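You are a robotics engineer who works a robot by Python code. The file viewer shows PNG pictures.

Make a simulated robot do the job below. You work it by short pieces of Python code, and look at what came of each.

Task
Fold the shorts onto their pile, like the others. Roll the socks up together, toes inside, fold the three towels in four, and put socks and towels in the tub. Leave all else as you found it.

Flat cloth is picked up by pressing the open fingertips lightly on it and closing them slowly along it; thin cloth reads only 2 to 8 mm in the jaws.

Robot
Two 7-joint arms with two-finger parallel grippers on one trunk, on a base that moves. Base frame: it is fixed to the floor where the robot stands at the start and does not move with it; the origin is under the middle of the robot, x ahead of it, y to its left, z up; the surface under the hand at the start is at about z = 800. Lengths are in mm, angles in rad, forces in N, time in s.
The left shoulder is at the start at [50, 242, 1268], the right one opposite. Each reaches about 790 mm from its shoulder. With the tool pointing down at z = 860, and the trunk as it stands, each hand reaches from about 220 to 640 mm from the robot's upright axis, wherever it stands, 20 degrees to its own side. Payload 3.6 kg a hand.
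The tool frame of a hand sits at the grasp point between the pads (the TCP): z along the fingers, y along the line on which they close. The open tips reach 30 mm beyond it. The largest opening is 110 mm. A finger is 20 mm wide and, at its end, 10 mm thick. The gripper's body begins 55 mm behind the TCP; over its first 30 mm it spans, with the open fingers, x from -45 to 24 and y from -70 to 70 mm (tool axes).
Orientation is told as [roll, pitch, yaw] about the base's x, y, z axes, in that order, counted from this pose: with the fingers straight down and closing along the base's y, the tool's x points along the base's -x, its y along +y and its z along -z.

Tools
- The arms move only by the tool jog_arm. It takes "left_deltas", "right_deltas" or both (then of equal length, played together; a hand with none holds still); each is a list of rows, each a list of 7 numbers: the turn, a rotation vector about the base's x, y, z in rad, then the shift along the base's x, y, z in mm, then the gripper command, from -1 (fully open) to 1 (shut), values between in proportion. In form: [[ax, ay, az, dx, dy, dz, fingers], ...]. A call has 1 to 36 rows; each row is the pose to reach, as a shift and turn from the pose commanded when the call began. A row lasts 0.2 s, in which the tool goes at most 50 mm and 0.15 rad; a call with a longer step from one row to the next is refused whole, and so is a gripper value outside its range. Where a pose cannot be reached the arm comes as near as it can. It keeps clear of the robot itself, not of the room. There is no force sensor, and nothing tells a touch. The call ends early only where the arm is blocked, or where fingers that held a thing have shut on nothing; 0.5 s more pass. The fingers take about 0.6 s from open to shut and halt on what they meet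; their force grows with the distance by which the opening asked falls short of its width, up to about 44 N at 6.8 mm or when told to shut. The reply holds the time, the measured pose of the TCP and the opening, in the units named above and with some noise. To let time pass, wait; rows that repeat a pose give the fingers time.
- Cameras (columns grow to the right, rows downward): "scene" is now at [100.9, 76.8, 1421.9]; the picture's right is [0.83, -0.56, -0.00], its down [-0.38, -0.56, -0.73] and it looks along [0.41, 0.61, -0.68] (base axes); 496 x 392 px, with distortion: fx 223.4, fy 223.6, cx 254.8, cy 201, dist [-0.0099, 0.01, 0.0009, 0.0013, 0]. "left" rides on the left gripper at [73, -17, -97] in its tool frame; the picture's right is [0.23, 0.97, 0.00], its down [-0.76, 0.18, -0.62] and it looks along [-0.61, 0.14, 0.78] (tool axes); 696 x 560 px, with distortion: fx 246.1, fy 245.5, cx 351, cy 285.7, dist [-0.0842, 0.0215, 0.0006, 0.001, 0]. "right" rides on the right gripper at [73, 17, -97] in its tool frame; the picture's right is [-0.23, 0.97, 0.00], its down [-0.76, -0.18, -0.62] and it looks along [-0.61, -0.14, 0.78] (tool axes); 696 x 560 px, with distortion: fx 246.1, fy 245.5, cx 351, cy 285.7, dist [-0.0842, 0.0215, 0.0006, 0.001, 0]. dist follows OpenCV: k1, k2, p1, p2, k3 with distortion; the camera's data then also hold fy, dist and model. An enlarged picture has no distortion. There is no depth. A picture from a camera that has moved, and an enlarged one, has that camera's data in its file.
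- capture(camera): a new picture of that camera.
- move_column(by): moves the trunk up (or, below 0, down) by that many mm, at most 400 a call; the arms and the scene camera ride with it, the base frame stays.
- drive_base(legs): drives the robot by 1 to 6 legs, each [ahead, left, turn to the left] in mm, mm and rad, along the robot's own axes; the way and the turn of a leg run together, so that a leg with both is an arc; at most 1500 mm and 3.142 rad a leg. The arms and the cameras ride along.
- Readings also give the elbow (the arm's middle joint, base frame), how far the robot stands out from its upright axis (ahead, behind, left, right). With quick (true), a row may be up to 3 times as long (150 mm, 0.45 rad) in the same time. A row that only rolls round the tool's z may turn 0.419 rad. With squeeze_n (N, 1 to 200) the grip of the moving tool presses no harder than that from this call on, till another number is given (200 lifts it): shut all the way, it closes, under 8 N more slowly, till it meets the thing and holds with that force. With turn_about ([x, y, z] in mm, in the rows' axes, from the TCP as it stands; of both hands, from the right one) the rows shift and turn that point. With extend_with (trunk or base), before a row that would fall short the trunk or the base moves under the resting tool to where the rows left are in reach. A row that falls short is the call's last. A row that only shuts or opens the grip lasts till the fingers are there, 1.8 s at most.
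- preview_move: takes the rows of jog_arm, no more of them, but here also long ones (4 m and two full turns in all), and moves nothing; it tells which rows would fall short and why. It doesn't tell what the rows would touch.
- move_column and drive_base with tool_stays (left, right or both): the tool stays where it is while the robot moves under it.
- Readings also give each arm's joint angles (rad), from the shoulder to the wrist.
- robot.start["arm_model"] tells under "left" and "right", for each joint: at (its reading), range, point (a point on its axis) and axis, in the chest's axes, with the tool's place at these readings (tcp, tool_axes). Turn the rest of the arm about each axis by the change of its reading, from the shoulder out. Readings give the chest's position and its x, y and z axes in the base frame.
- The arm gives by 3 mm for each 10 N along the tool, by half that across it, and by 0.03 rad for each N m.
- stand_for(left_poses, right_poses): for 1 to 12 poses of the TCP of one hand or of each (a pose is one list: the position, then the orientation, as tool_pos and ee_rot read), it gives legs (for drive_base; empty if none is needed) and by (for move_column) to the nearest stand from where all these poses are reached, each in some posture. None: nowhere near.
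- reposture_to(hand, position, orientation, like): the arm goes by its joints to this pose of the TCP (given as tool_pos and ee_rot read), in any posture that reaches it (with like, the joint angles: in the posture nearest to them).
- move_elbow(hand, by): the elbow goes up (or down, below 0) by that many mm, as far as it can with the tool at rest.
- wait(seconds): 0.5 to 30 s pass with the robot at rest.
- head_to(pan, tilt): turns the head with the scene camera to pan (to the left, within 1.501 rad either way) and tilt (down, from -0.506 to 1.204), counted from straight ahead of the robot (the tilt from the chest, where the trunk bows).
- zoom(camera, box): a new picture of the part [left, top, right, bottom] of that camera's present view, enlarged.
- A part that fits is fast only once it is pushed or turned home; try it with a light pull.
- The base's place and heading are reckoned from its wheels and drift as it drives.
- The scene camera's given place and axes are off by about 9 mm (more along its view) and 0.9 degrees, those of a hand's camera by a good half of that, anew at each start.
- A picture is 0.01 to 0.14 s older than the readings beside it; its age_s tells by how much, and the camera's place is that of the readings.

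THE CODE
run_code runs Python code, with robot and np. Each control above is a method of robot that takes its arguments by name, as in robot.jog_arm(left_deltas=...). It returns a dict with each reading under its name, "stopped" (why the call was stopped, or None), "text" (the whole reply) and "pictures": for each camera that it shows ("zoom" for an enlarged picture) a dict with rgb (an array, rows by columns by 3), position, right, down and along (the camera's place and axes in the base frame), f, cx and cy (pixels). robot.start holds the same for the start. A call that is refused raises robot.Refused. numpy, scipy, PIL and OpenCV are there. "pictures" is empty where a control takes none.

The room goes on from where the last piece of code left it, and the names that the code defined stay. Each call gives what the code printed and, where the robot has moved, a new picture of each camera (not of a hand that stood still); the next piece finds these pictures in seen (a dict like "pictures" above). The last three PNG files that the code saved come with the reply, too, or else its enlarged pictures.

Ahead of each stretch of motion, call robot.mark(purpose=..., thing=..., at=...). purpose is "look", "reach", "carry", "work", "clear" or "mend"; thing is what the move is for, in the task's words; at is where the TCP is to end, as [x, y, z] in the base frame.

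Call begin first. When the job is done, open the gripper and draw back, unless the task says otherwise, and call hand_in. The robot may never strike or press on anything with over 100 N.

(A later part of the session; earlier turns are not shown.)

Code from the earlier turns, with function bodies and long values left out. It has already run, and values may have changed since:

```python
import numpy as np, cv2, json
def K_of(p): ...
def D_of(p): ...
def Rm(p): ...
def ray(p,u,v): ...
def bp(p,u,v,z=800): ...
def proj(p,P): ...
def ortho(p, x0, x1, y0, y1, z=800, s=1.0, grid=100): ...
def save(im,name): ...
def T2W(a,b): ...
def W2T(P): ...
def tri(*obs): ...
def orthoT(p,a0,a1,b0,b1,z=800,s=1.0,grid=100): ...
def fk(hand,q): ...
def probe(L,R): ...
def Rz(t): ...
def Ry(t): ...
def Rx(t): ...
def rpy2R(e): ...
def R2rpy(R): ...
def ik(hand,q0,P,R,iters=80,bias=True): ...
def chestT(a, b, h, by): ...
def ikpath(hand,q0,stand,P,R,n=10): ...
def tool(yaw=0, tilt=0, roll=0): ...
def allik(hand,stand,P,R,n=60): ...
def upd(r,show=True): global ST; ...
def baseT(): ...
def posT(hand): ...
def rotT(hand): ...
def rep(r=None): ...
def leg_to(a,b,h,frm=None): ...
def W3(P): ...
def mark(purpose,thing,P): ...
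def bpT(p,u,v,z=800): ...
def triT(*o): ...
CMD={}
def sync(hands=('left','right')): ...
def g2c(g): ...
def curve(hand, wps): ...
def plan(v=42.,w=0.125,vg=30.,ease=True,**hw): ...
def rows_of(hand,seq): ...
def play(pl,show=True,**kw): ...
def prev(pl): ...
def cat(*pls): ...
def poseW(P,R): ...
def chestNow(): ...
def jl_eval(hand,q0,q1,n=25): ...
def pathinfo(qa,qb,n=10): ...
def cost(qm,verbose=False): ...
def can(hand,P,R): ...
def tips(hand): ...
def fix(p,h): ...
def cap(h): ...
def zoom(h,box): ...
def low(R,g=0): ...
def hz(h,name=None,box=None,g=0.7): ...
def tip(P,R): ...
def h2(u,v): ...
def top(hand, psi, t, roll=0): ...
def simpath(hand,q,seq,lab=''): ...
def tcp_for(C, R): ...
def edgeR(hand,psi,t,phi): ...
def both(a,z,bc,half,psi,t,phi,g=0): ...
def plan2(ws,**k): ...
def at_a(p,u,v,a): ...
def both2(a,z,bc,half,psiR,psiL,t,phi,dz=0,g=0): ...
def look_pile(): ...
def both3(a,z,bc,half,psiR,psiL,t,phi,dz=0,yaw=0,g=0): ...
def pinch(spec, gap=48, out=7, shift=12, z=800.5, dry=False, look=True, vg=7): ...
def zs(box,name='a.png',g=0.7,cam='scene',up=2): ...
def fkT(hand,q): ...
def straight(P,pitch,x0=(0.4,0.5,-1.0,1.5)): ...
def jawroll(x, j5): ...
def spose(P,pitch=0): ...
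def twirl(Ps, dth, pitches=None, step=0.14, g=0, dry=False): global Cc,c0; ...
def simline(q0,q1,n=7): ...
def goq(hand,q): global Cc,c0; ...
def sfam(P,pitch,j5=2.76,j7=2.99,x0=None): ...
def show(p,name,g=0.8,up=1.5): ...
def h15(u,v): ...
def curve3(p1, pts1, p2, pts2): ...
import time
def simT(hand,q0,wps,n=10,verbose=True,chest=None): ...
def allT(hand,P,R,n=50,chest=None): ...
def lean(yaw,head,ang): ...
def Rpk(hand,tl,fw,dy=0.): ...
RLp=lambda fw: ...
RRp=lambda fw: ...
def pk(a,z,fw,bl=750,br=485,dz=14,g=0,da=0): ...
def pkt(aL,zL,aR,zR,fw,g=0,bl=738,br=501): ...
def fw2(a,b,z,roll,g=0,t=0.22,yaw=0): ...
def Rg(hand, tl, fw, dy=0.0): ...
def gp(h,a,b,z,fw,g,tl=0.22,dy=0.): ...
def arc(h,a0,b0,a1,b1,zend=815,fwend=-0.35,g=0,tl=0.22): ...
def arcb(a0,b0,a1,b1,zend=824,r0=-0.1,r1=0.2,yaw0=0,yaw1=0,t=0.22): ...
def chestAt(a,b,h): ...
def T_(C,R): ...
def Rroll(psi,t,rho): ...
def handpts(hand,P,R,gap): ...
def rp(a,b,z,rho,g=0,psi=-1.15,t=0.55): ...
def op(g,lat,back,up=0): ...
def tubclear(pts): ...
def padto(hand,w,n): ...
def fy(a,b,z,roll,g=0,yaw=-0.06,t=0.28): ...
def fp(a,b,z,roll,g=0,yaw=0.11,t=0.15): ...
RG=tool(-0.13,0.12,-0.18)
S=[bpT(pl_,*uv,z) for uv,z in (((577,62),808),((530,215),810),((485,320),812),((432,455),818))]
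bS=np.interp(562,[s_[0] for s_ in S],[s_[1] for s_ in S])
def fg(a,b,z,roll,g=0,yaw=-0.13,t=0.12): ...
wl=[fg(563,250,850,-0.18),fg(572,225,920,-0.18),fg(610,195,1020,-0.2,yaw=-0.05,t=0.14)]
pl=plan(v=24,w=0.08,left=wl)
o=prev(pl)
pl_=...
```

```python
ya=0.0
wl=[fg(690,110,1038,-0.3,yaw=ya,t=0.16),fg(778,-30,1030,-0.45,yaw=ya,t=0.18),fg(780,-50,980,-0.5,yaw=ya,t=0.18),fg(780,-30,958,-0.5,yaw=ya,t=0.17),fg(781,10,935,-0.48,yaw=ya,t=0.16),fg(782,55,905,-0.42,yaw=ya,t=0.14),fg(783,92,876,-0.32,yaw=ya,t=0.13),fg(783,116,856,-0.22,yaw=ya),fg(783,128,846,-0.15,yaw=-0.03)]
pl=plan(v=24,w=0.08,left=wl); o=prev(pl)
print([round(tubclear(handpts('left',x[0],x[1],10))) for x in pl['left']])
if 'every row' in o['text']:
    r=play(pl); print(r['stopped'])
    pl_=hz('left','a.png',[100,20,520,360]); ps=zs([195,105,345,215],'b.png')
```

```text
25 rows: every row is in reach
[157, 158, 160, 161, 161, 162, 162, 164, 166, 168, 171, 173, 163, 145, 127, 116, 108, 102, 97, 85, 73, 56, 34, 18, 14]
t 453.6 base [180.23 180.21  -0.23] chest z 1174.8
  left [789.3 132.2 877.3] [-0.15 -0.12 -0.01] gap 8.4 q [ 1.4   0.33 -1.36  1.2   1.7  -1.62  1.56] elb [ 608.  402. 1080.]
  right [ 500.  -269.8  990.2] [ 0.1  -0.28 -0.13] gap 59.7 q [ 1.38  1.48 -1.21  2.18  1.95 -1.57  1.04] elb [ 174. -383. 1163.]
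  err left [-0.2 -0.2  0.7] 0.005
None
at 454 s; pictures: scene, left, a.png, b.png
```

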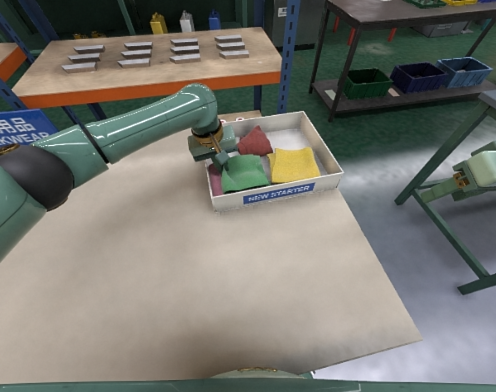

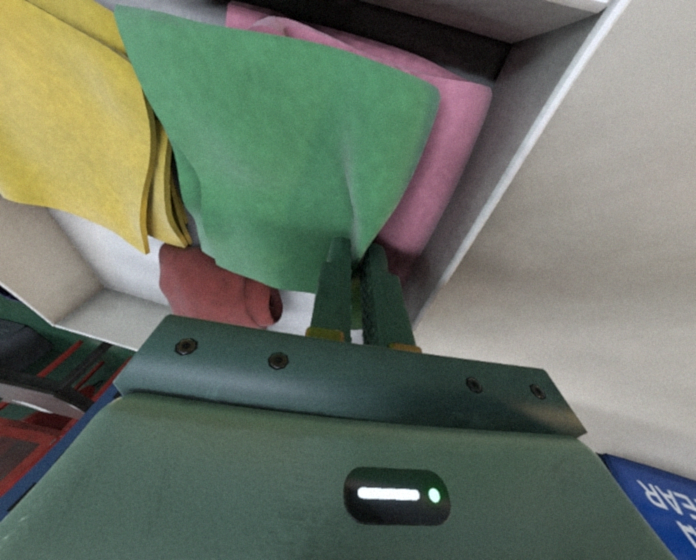

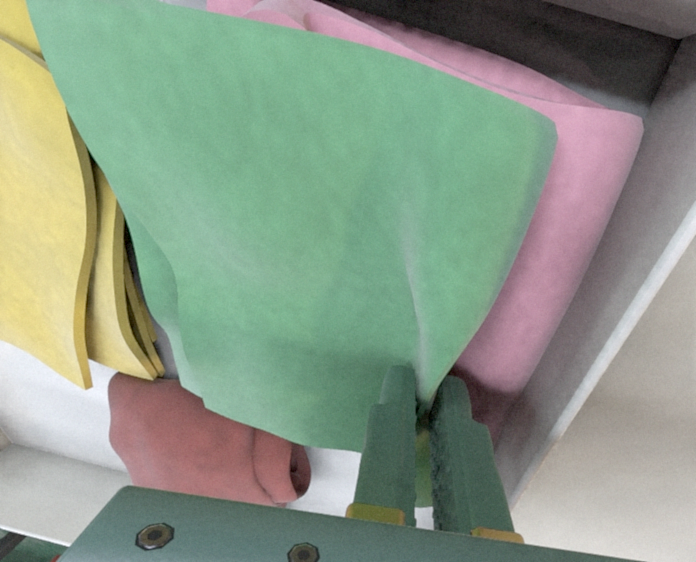

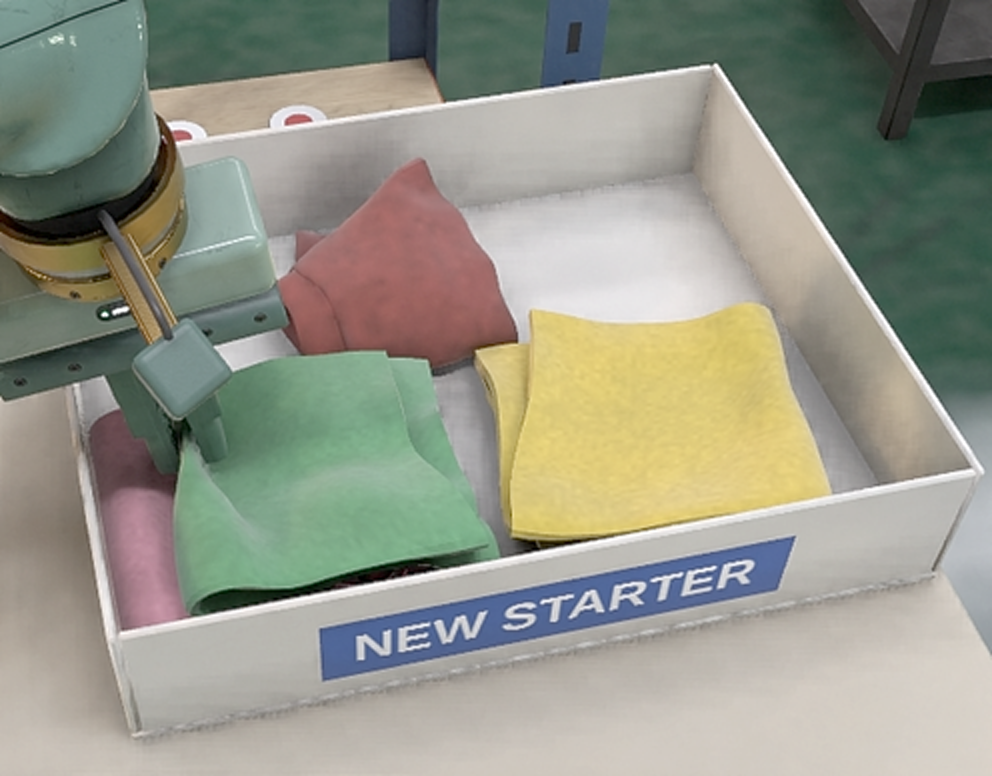

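```python
pl_=hz('left','a.png',[170,0,400,110]); ps=zs([212,160,282,200],'b.png')
pr_=hz('right','c.png',[430,150,680,310])
```

```text
at 454 s; pictures: a.png, b.png, c.png
```

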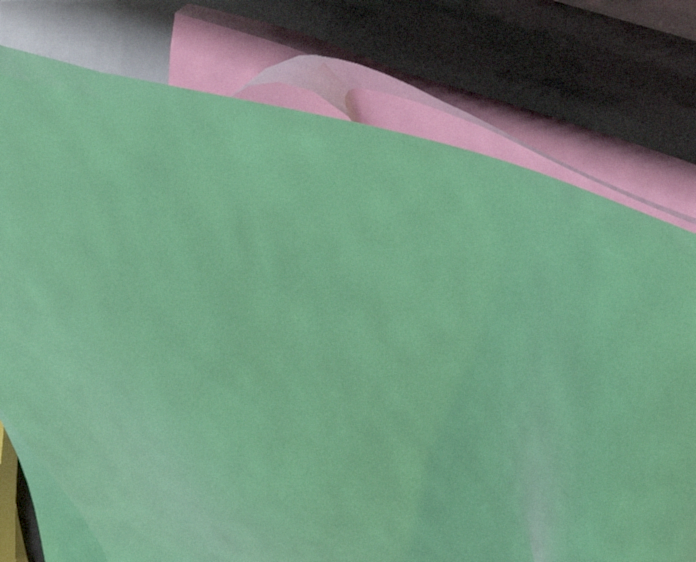

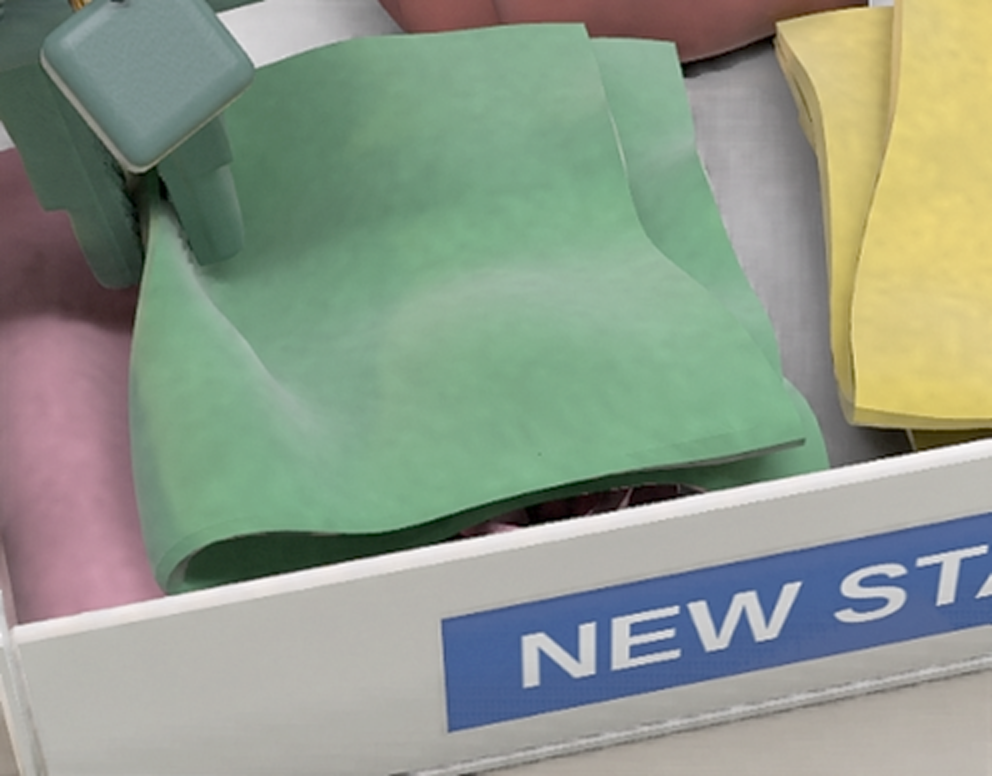

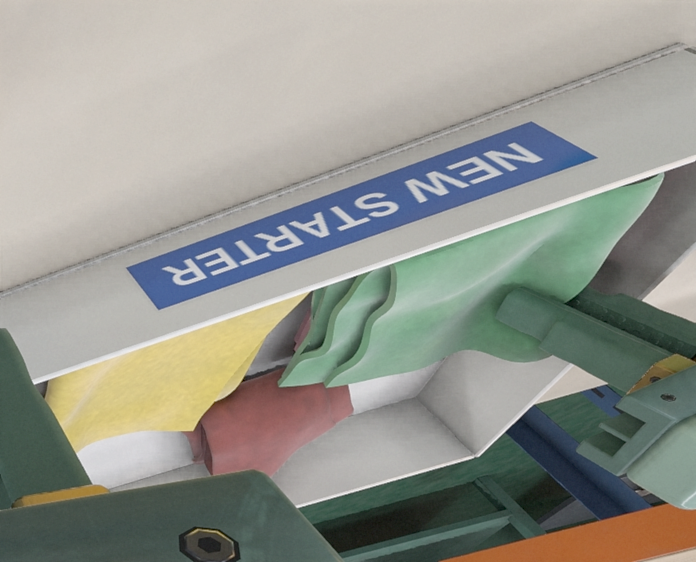

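```python
wl=[fg(783,105,868,-0.25,yaw=0),fg(782,55,915,-0.42,yaw=0,t=0.14),fg(781,-10,965,-0.5,yaw=0,t=0.17),fg(780,-70,1005,-0.55,yaw=0,t=0.2)]
pl=plan(v=22,w=0.08,left=wl); o=prev(pl)
if 'every row' in o['text']:
    mark('mend','green towel: lift it off the pink one',wl[-1][0])
    r=play(pl); print(r['stopped'])
    pl_=hz('left','a.png',[250,20,620,330]); ps=zs([195,105,345,215],'b.png')
```

```text
13 rows: every row is in reach
t 457.0 base [180.23 180.21  -0.23] chest z 1174.7
  left [ 783.   -53.3 1032.1] [-0.56 -0.17  0.11] gap 8.1 q [ 1.59 -0.04 -1.19  0.93  1.66 -1.43  1.6 ] elb [ 600.  289. 1139.]
  right [ 500.2 -269.7  990.2] [ 0.1  -0.28 -0.13] gap 59.7 q [ 1.38  1.48 -1.21  2.18  1.95 -1.57  1.04] elb [ 174. -383. 1163.]
  err left [-0.8  0.3  0.3] 0.004
None
at 457 s; pictures: scene, left, a.png, b.png
```

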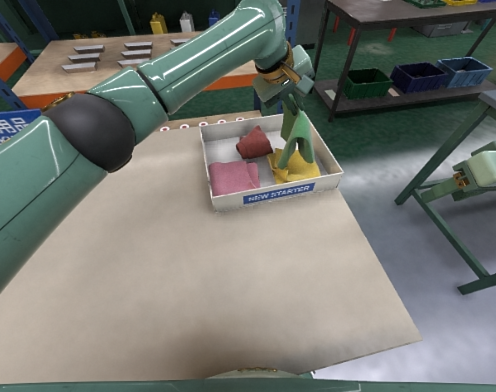

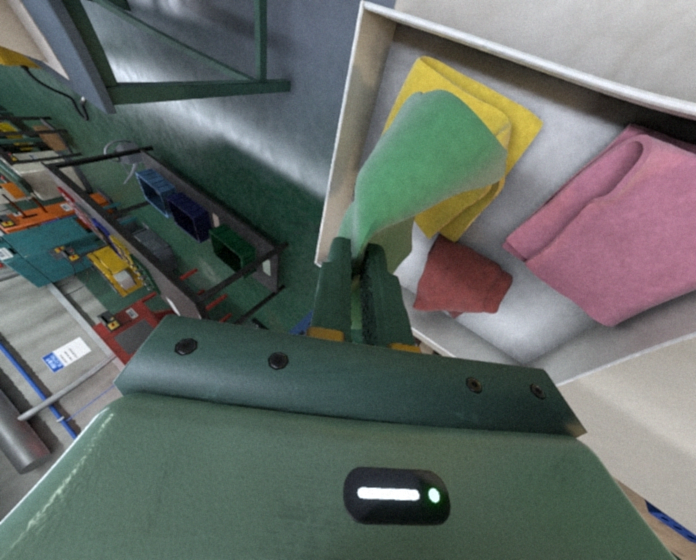

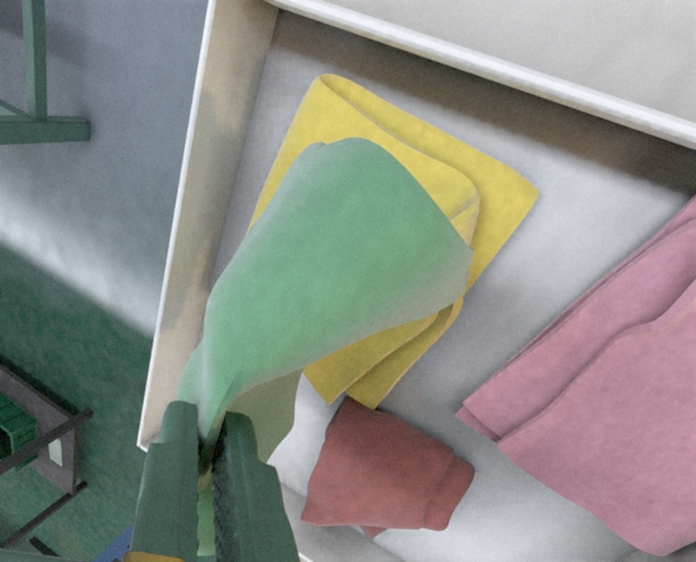

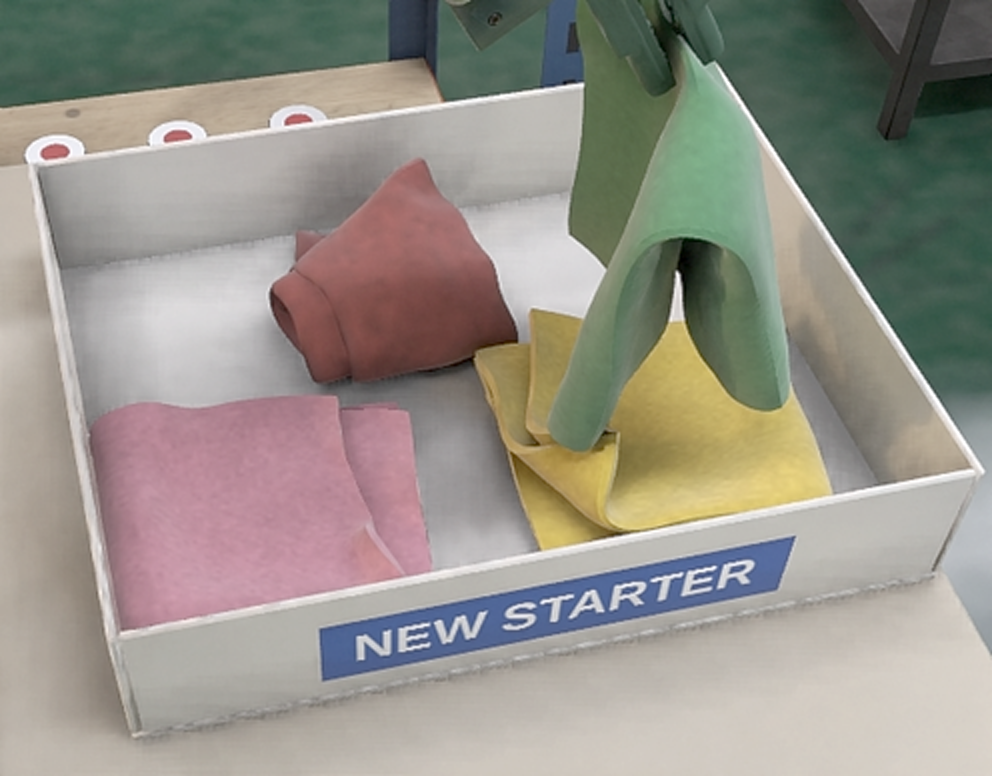

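```python
upd(robot.wait(seconds=1.0))
ps=zs([255,140,325,195],'b.png'); pr_=hz('right','c.png',[420,170,620,330]); pl_=hz('left','a.png',[440,70,560,220])
```

```text
t 459.5 base [180.23 180.21  -0.23] chest z 1174.7
  left [ 783.5  -53.  1032.1] [-0.56 -0.17  0.11] gap 8.1 q [ 1.59 -0.04 -1.19  0.93  1.66 -1.43  1.6 ] elb [ 601.  290. 1139.]
  right [ 500.2 -269.7  990.2] [ 0.1  -0.28 -0.13] gap 59.7 q [ 1.38  1.48 -1.21  2.18  1.95 -1.57  1.04] elb [ 174. -383. 1163.]
at 460 s; pictures: scene, b.png, c.png, a.png
```

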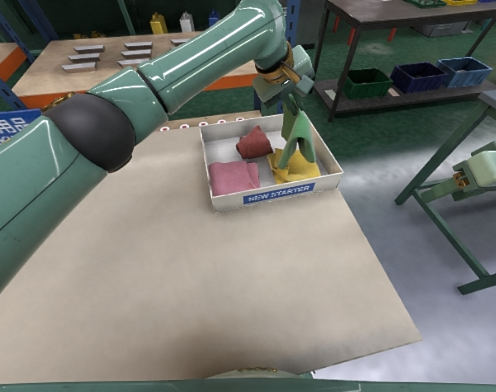

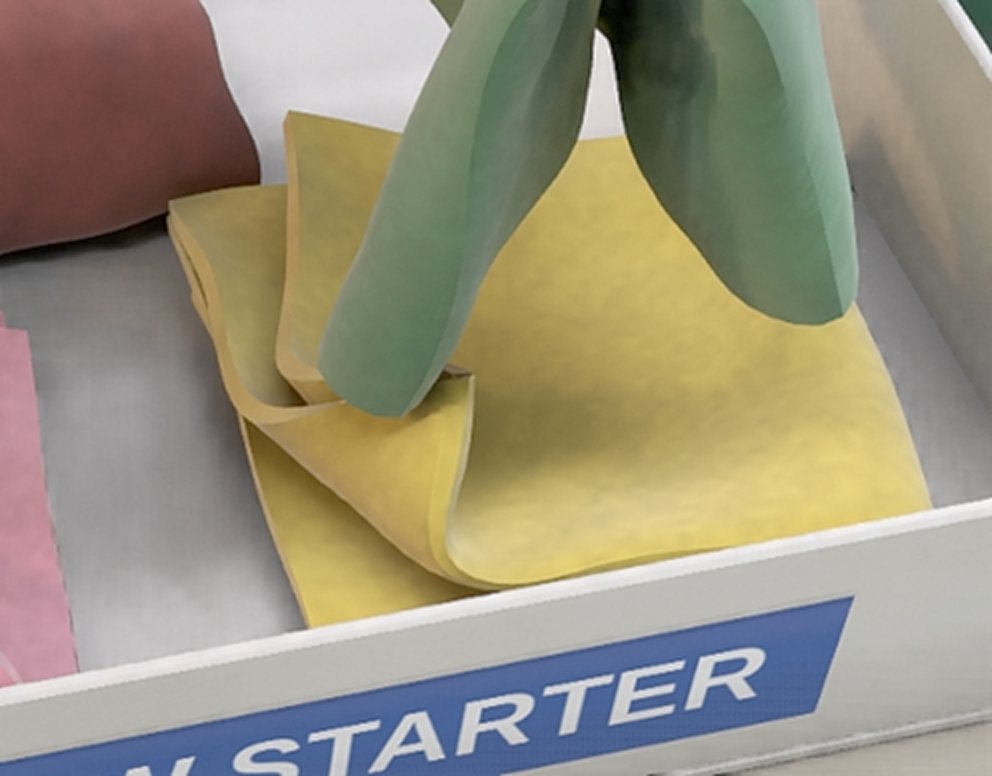

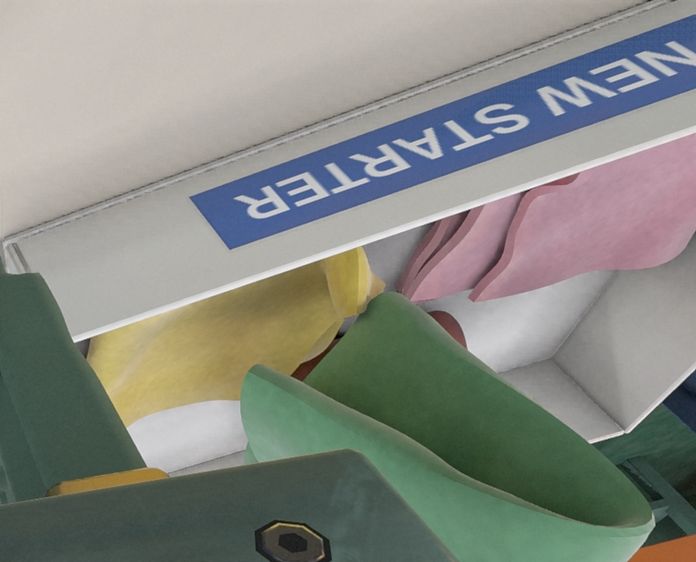

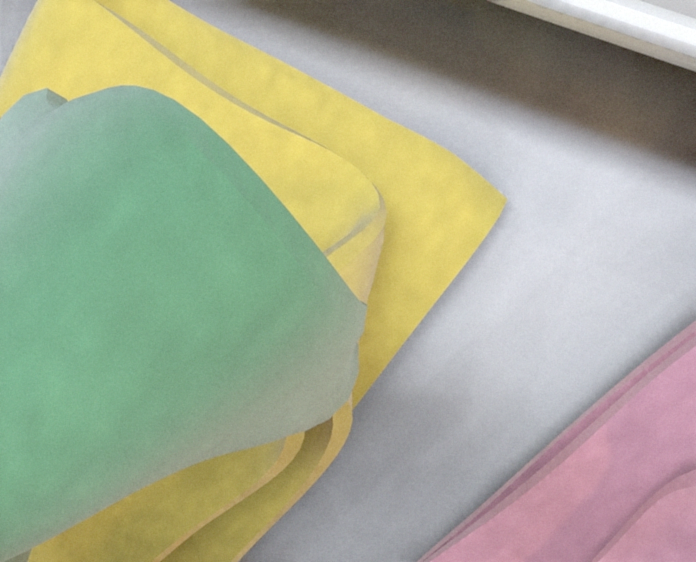

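```python
wl=[fg(780,-66,1045,-0.55,yaw=0,t=0.2)]
pl=plan(v=14,w=0.08,left=wl); o=prev(pl)
r=play(pl); time.sleep(1.0)
ps=zs([245,115,335,195],'b.png'); pr_=hz('right','c.png',[420,170,620,400])
```

```text
4 rows: every row is in reach
t 460.8 base [180.23 180.21  -0.23] chest z 1175.5
  left [ 783.5  -48.9 1071.8] [-0.56 -0.17  0.11] gap 8.1 q [ 1.67 -0.03 -1.19  0.92  1.75 -1.49  1.63] elb [ 602.  291. 1165.]
  right [ 500.2 -269.7  990. ] [ 0.1  -0.28 -0.13] gap 59.7 q [ 1.38  1.48 -1.21  2.18  1.95 -1.57  1.04] elb [ 174. -382. 1164.]
  err left [-0.4  0.7  0. ] 0.004
at 462 s; pictures: scene, left, b.png, c.png
```

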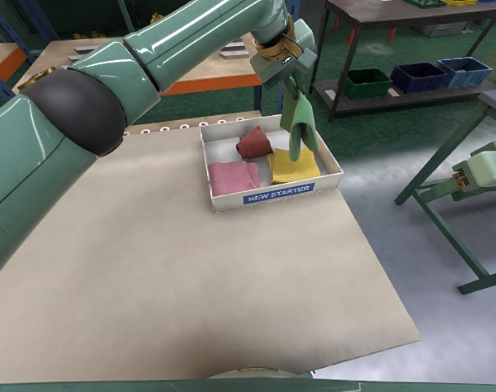

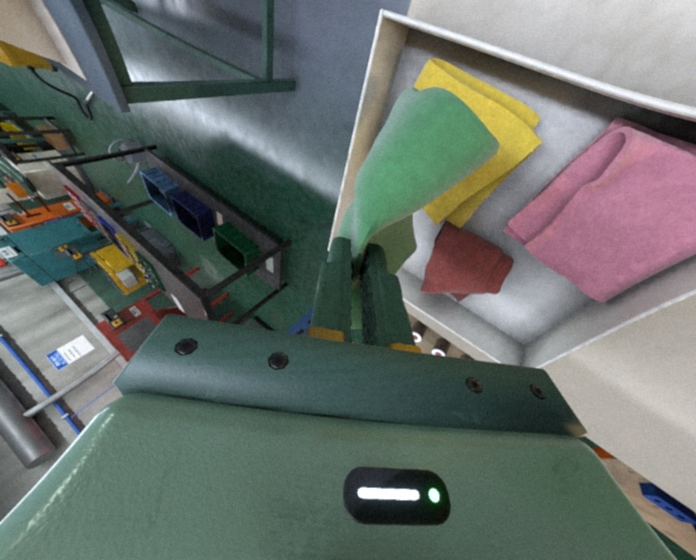

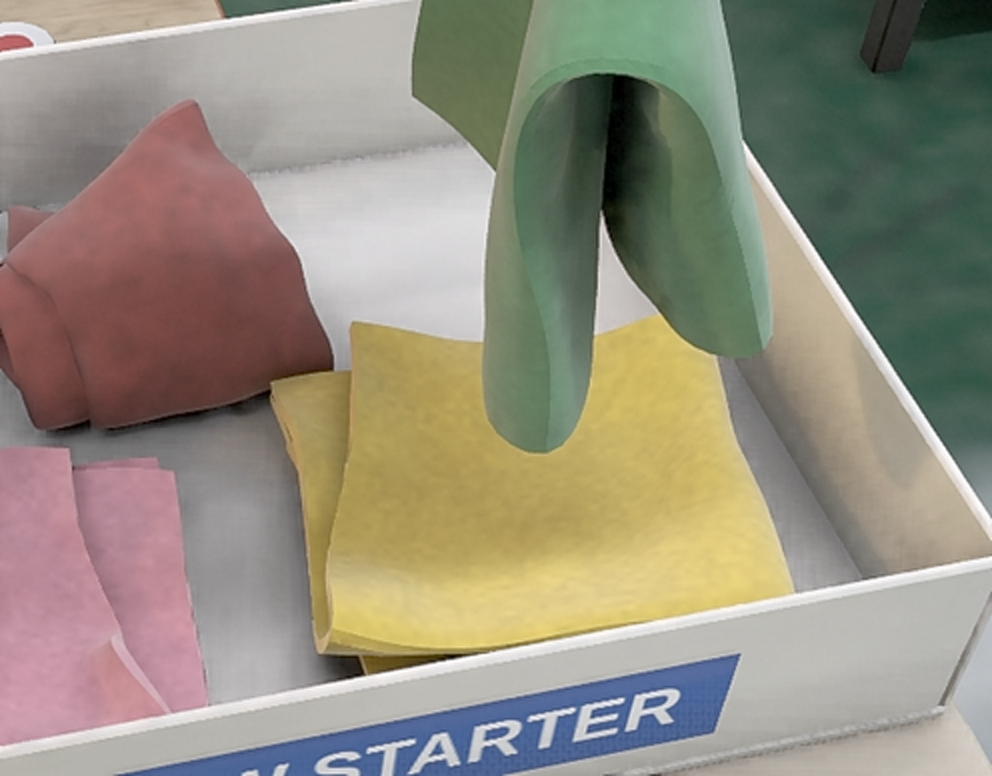

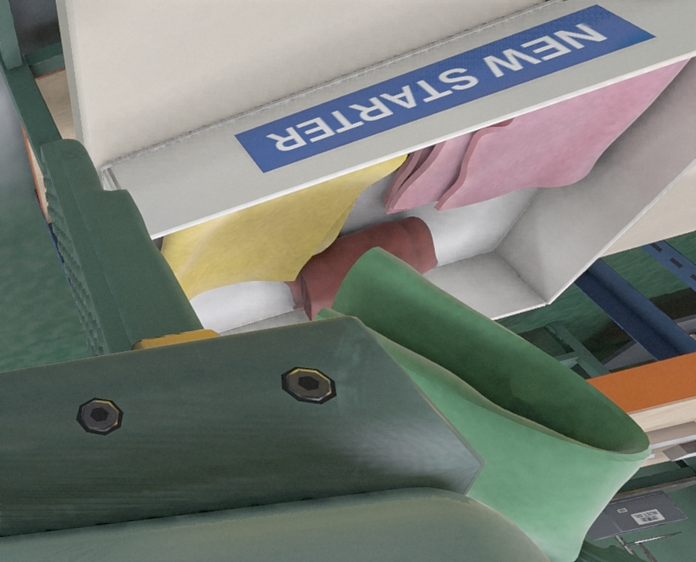

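```python
cl=cap('left')
print('tip',CMD['left'][0]+30*CMD['left'][1][:,2])
print('bottom near',triT((ps,*h2(538,452)),(pr_,378,250)))
print('top near',triT((ps,*h2(750,357)),(pr_,322,312)))
print('bottom far',triT((ps,*h2(413,95)),(cl,415,248)))
for b0 in (-120,-135,-150):
    wl=[fg(778,b0+15,1020,-0.65,yaw=0,t=0.25),fg(778,b0,975,-0.7,yaw=0,t=0.25),fg(778,b0+15,957,-0.68,yaw=0,t=0.25),fg(779,b0+55,935,-0.62,yaw=0,t=0.22),fg(780,b0+90,895,-0.52,yaw=0,t=0.2),fg(781,b0+120,860,-0.4,yaw=0,t=0.18),fg(781,b0+135,843,-0.3,yaw=0,t=0.16)]
    pl=plan(v=20,w=0.08,left=wl); o=prev(pl)
```

```text
tip [ 789.80066578  -64.96158078 1046.69370476]
bottom near (array([724.8, -56.8, 897.3]), array([3.5, 3.5]))
top near (array([ 715.2, -106.6,  928.6]), array([3.4, 3.4]))
bottom far (array([844.5, -51.4, 925.3]), array([4.7, 4.7]))
16 rows: every row is in reach
16 rows: every row is in reach
17 rows: every row is in reach
at 463 s; pictures: scene
```

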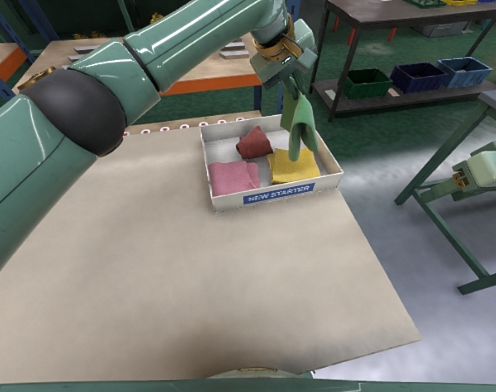

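```python
wl=[fg(772,-112,1022,-0.6,yaw=-0.04,t=0.22),fg(771,-121,980,-0.6,yaw=-0.04,t=0.22),fg(772,-108,964,-0.6,yaw=-0.04,t=0.22),fg(773,-78,945,-0.58,yaw=-0.04,t=0.2),fg(774,-48,915,-0.52,yaw=-0.04,t=0.18),fg(775,-22,882,-0.45,yaw=-0.04,t=0.16),fg(776,-3,856,-0.36,yaw=-0.04,t=0.14),fg(776,5,844,-0.3,yaw=-0.04,t=0.13)]
pl=plan(v=16,w=0.08,left=wl); o=prev(pl)
print([round(tubclear(handpts('left',x[0],x[1],10))) for x in pl['left']], handpts('left',*wl[-1][:2],10)[:180,2].min())
if 'every row' in o['text']:
    mark('carry','green towel',wl[-1][0])
    r=play(pl); print(r['stopped'])
    pl_=hz('left','a.png',[100,20,520,360]); ps=zs([195,105,345,215],'b.png'); pr_=hz('right','c.png',[420,170,620,330])
```

```text
19 rows: every row is in reach
[183, 177, 170, 158, 143, 128, 116, 113, 107, 102, 97, 91, 86, 82, 80, 76, 72, 69, 67] 902.0981633150096
t 467.6 base [180.23 180.21  -0.23] chest z 1175.5
  left [782.1  14.1 874.6] [-0.31 -0.13  0.  ] gap 8.1 q [ 1.4   0.02 -1.33  0.86  1.63 -1.42  1.43] elb [ 593.  308. 1079.]
  right [ 500.  -269.9  990.1] [ 0.1  -0.28 -0.13] gap 59.7 q [ 1.38  1.48 -1.21  2.18  1.95 -1.57  1.04] elb [ 174. -382. 1164.]
  err left [-0.2  0.2  0.9] 0.006
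None
at 468 s; pictures: scene, left, a.png, b.png, c.png
```

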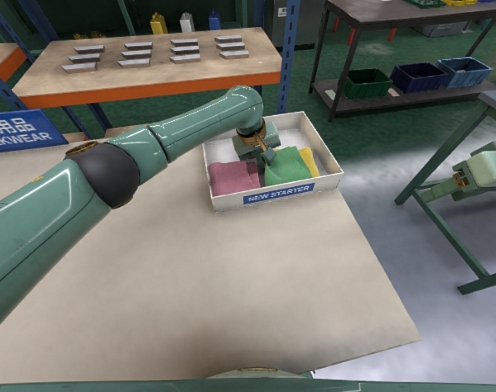

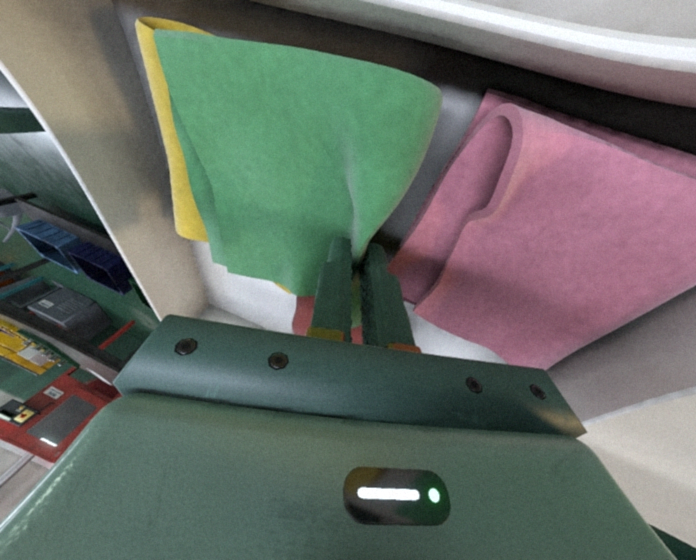

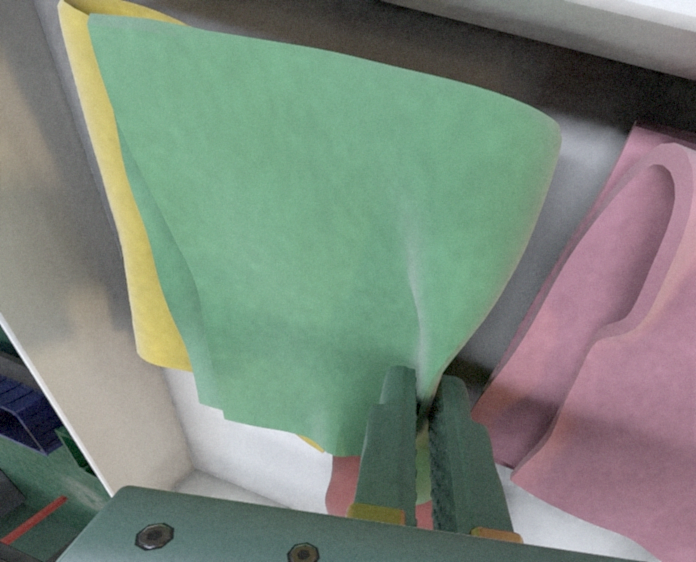

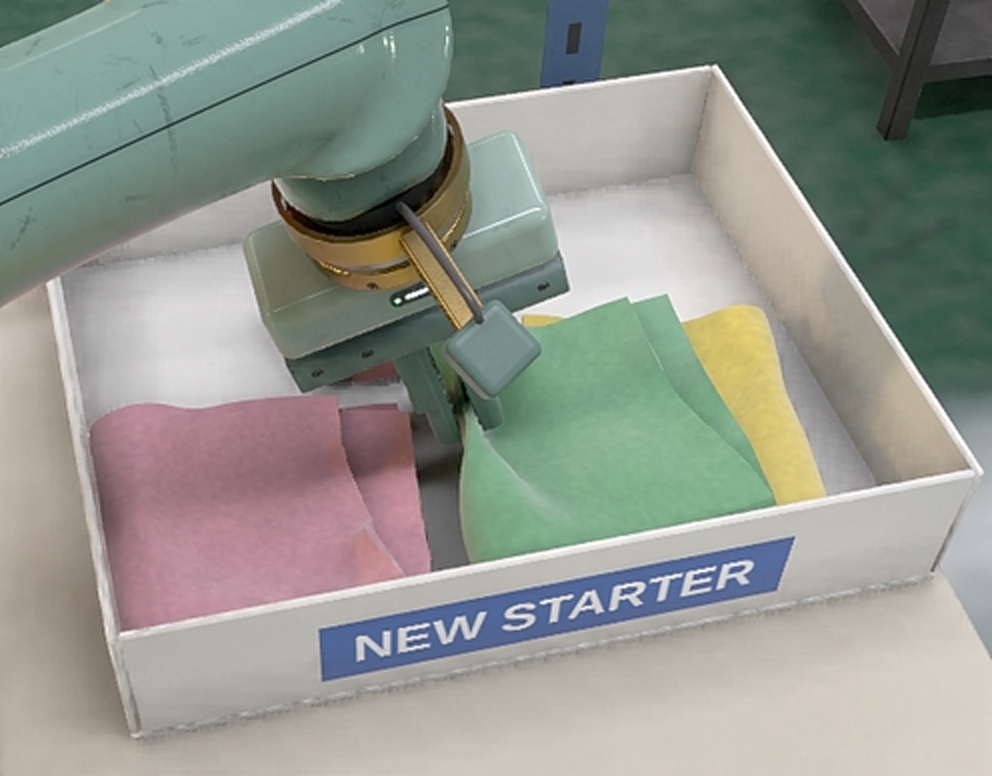

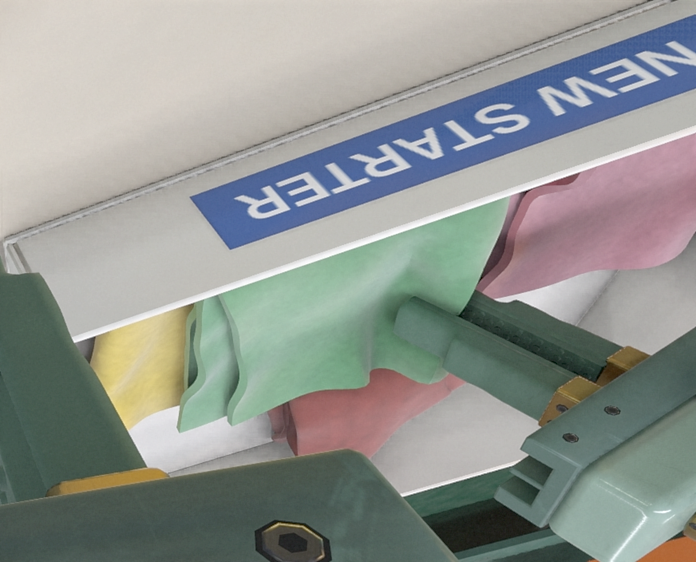

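```python
p0=plan(v=8,vg=10,ease=False,left=[fg(776,9,846,-0.22,32,yaw=-0.04,t=0.13)])
mark('clear','green towel',[740,60,1000])
r=play(p0,show=False)
wl=[fg(776,10,885,-0.2,36,yaw=-0.04,t=0.13),fg(775,15,975,-0.15,50,yaw=-0.04,t=0.2)]
pl=plan(v=22,w=0.08,left=wl); o=prev(pl)
r=play(pl); print(r['stopped'])
pl_=hz('left','a.png',[150,40,560,370]); ps=zs([195,105,345,215],'b.png'); pr_=hz('right','c.png',[420,170,620,330])
```

```text
7 rows: every row is in reach
t 470.6 base [180.23 180.21  -0.23] chest z 1175.4
  left [ 778.6   19.6 1006.8] [-0.15 -0.2  -0.01] gap 51.3 q [ 1.64  0.01 -1.32  0.97  1.81 -1.83  1.72] elb [ 605.  301. 1153.]
  right [ 500.1 -269.7  990.2] [ 0.1  -0.28 -0.13] gap 59.7 q [ 1.38  1.48 -1.21  2.18  1.95 -1.57  1.04] elb [ 174. -382. 1164.]
  err left [-0.4  0.1  0.8] 0.003
None
at 471 s; pictures: scene, left, a.png, b.png, c.png
```

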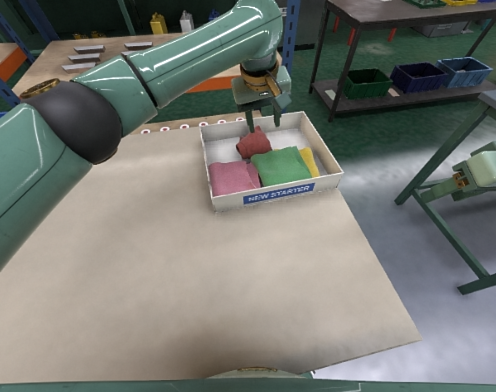

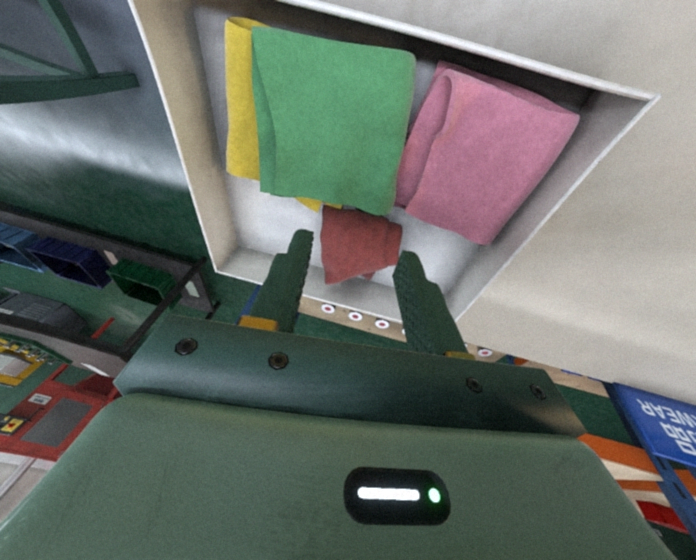

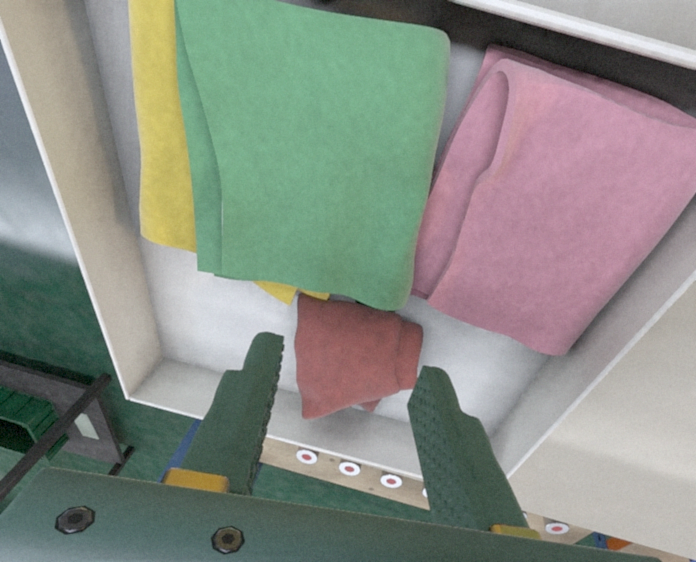

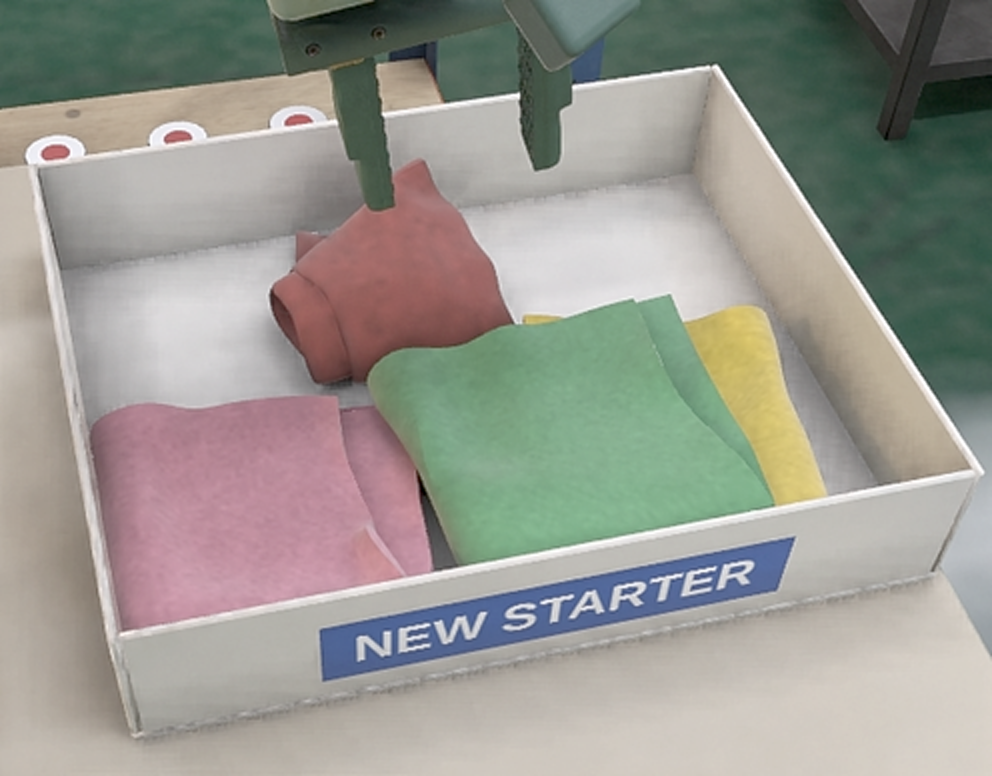

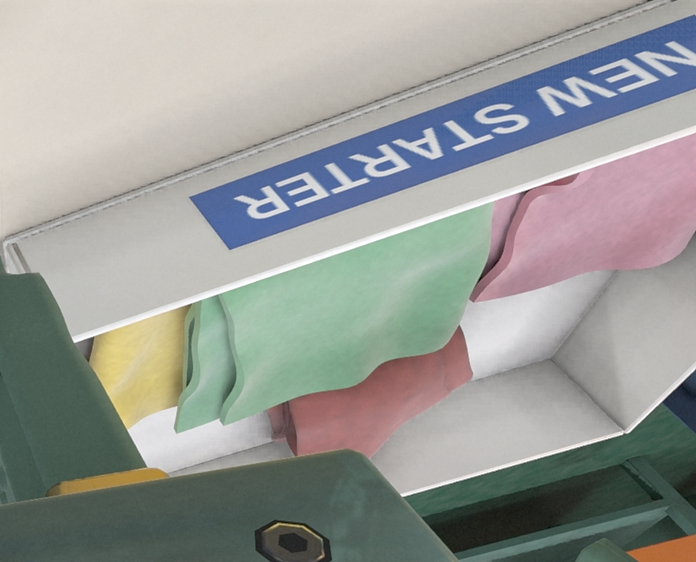

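```python
pr2=hz('right','a.png',[455,245,515,305])
pl2=hz('left','b.png',[210,5,330,215])
pl3=hz('left','c.png',[380,50,590,250])
print('green L3',triT((ps,*h2(670,296)),(pr_,176,430)),'L4',triT((ps,*h2(634,300)),(pr_,222,423)))
print('spine far',triT((ps,*h2(375,365)),(pl_,400,308)))
print('pink kink',triT((ps,*h2(365,523)),(pl_,480,178)),'pink L4',triT((ps,*h2(337,397)),(pr_,474,300)))
print('tub',bpT(ps,*h2(117,637),872),bpT(ps,*h2(714,66),872))
```

```text
green L3 (array([ 837. , -110.8,  844.6]), array([3.2, 3.2])) L4 (array([830. , -89.5, 852.3]), array([3.2, 3.2]))
spine far (array([835.8,  36.2, 832.3]), array([3.1, 3.1]))
pink kink (array([749.4,  58.7, 821.5]), array([0.5, 0.5])) pink L4 (array([823. ,  54. , 829.3]), array([2.5, 2.5]))
tub [673.9 168.2 872. ] [ 964.3 -174.9  872. ]
at 471 s; pictures: a.png, b.png, c.png
```

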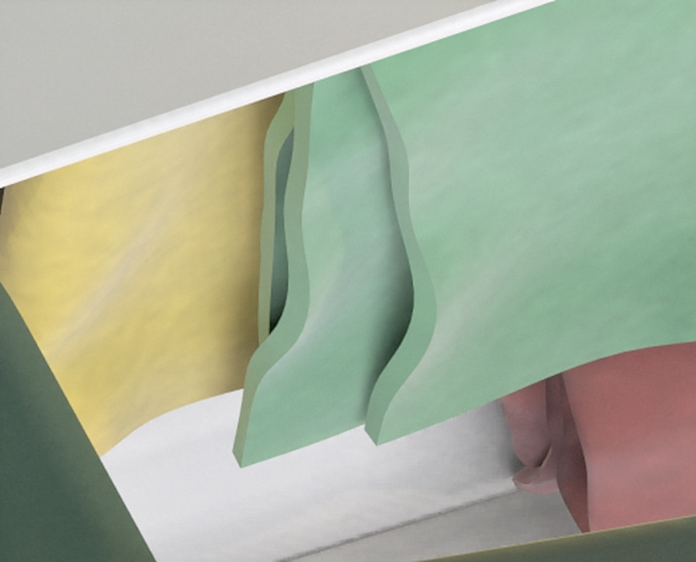

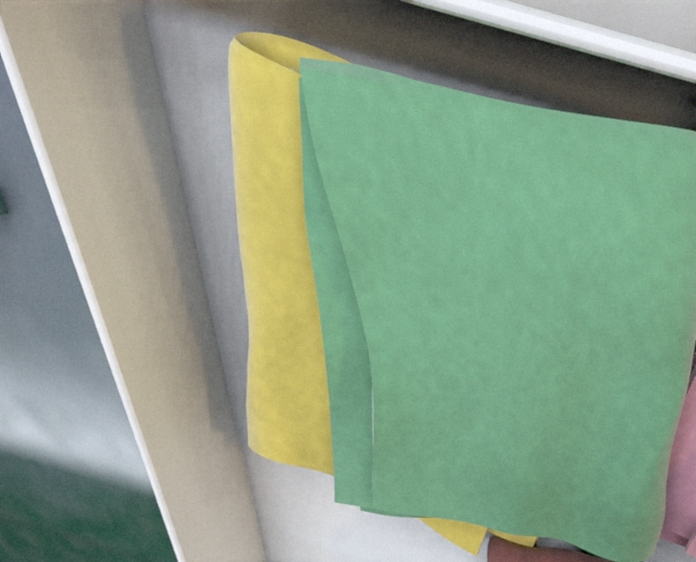

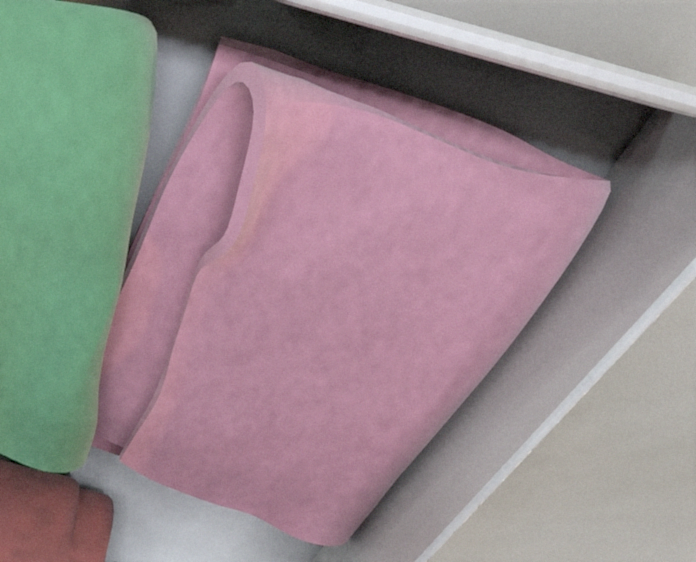

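```python
pl2=hz('left','a.png',[305,195,420,295])
ps2=zs([228,120,280,162],'b.png')
pr2=hz('right','c.png',[490,255,570,315])
```

```text
at 471 s; pictures: a.png, b.png, c.png
```

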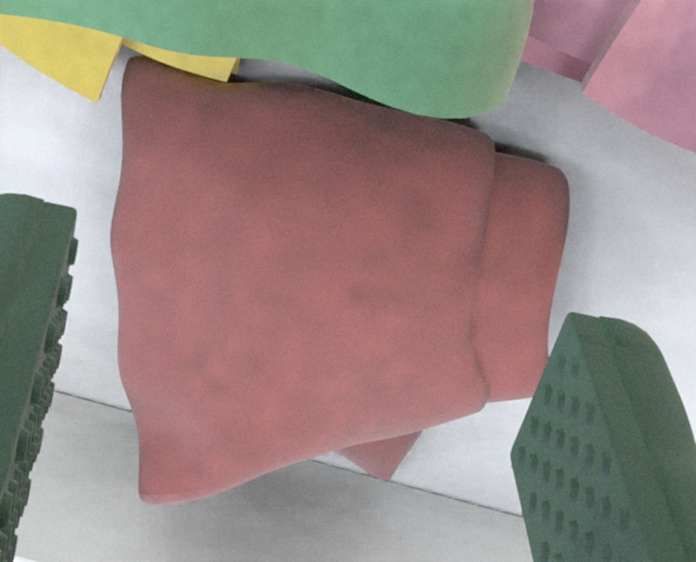

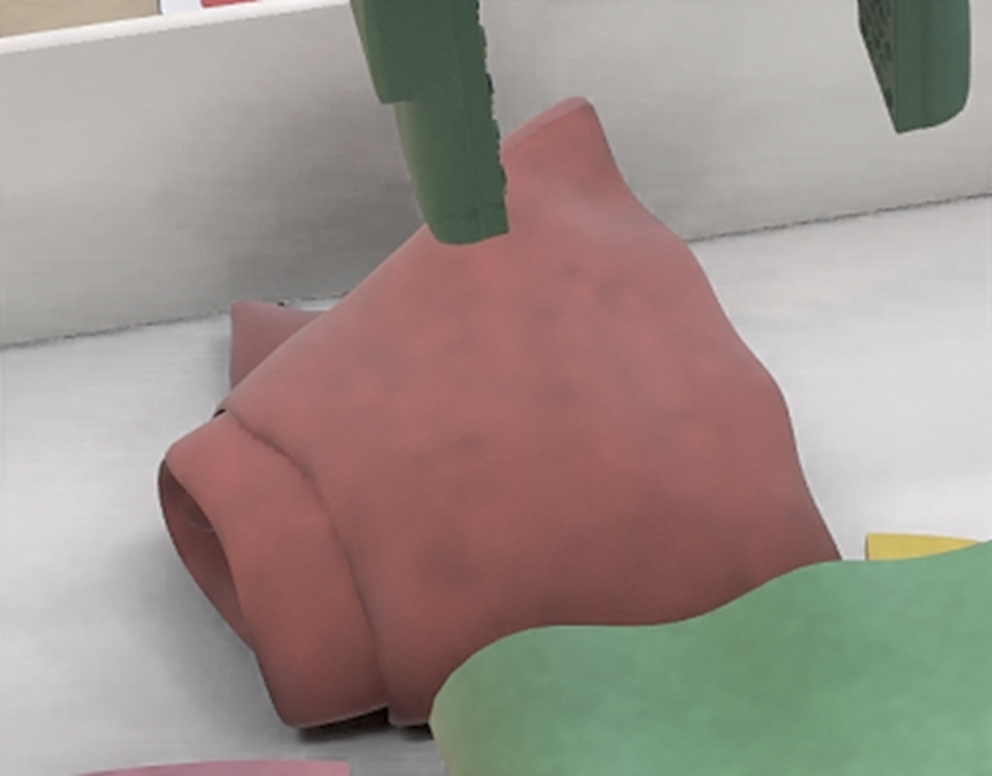

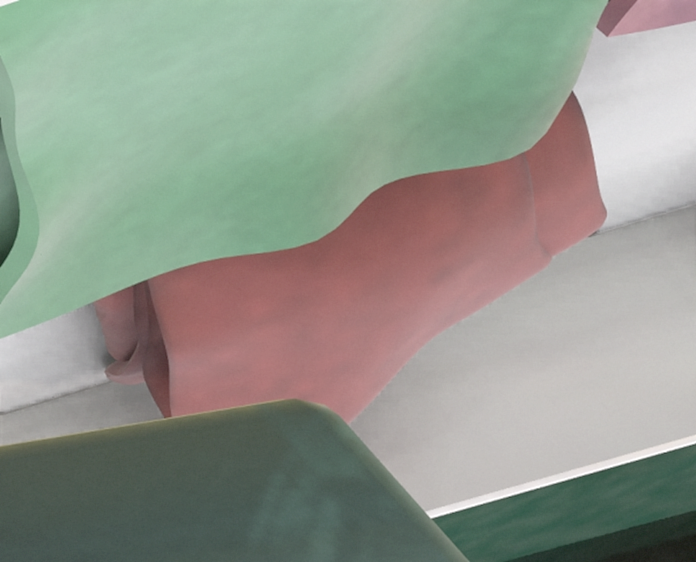

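```python
print('heel',triT((ps2,*h2(575,98)),(pl2,145,497)))
Rl=tool(0.35,0.35,0.0)
wl=[(np.array([720,180,1030.]),tool(0.1,0.25,-0.08),80),(np.array([590,470,1030.]),Rl,110)]
wr=padto('right',(CMD['right'][0],CMD['right'][1],110),2)
pl=plan(v=40,w=0.1,left=wl,right=wr); o=prev(pl)
if 'every row' in o['text']:
    mark('clear','tub with socks and towels',wl[-1][0])
    r=play(pl); time.sleep(1.5)
    ps=zs([195,105,345,215],'b.png'); pl_=hz('left','a.png',[440,200,696,420])
    print('tub',bpT(ps,*h2(117,637),872),bpT(ps,*h2(714,66),872))
```

```text
heel (array([968.7, -18.6, 843.6]), array([3.6, 3.6]))
14 rows: left hand would fall short: row 13, 14 (row 13: joint 4 at its end (1 is at the shoulder); short by 20.0 mm and 0.017 rad; the last pose is in reach with the trunk moved by 100.0 mm; with extend_with the robot looks for a place from which the rows are in reach)
at 471 s; pictures: scene
```

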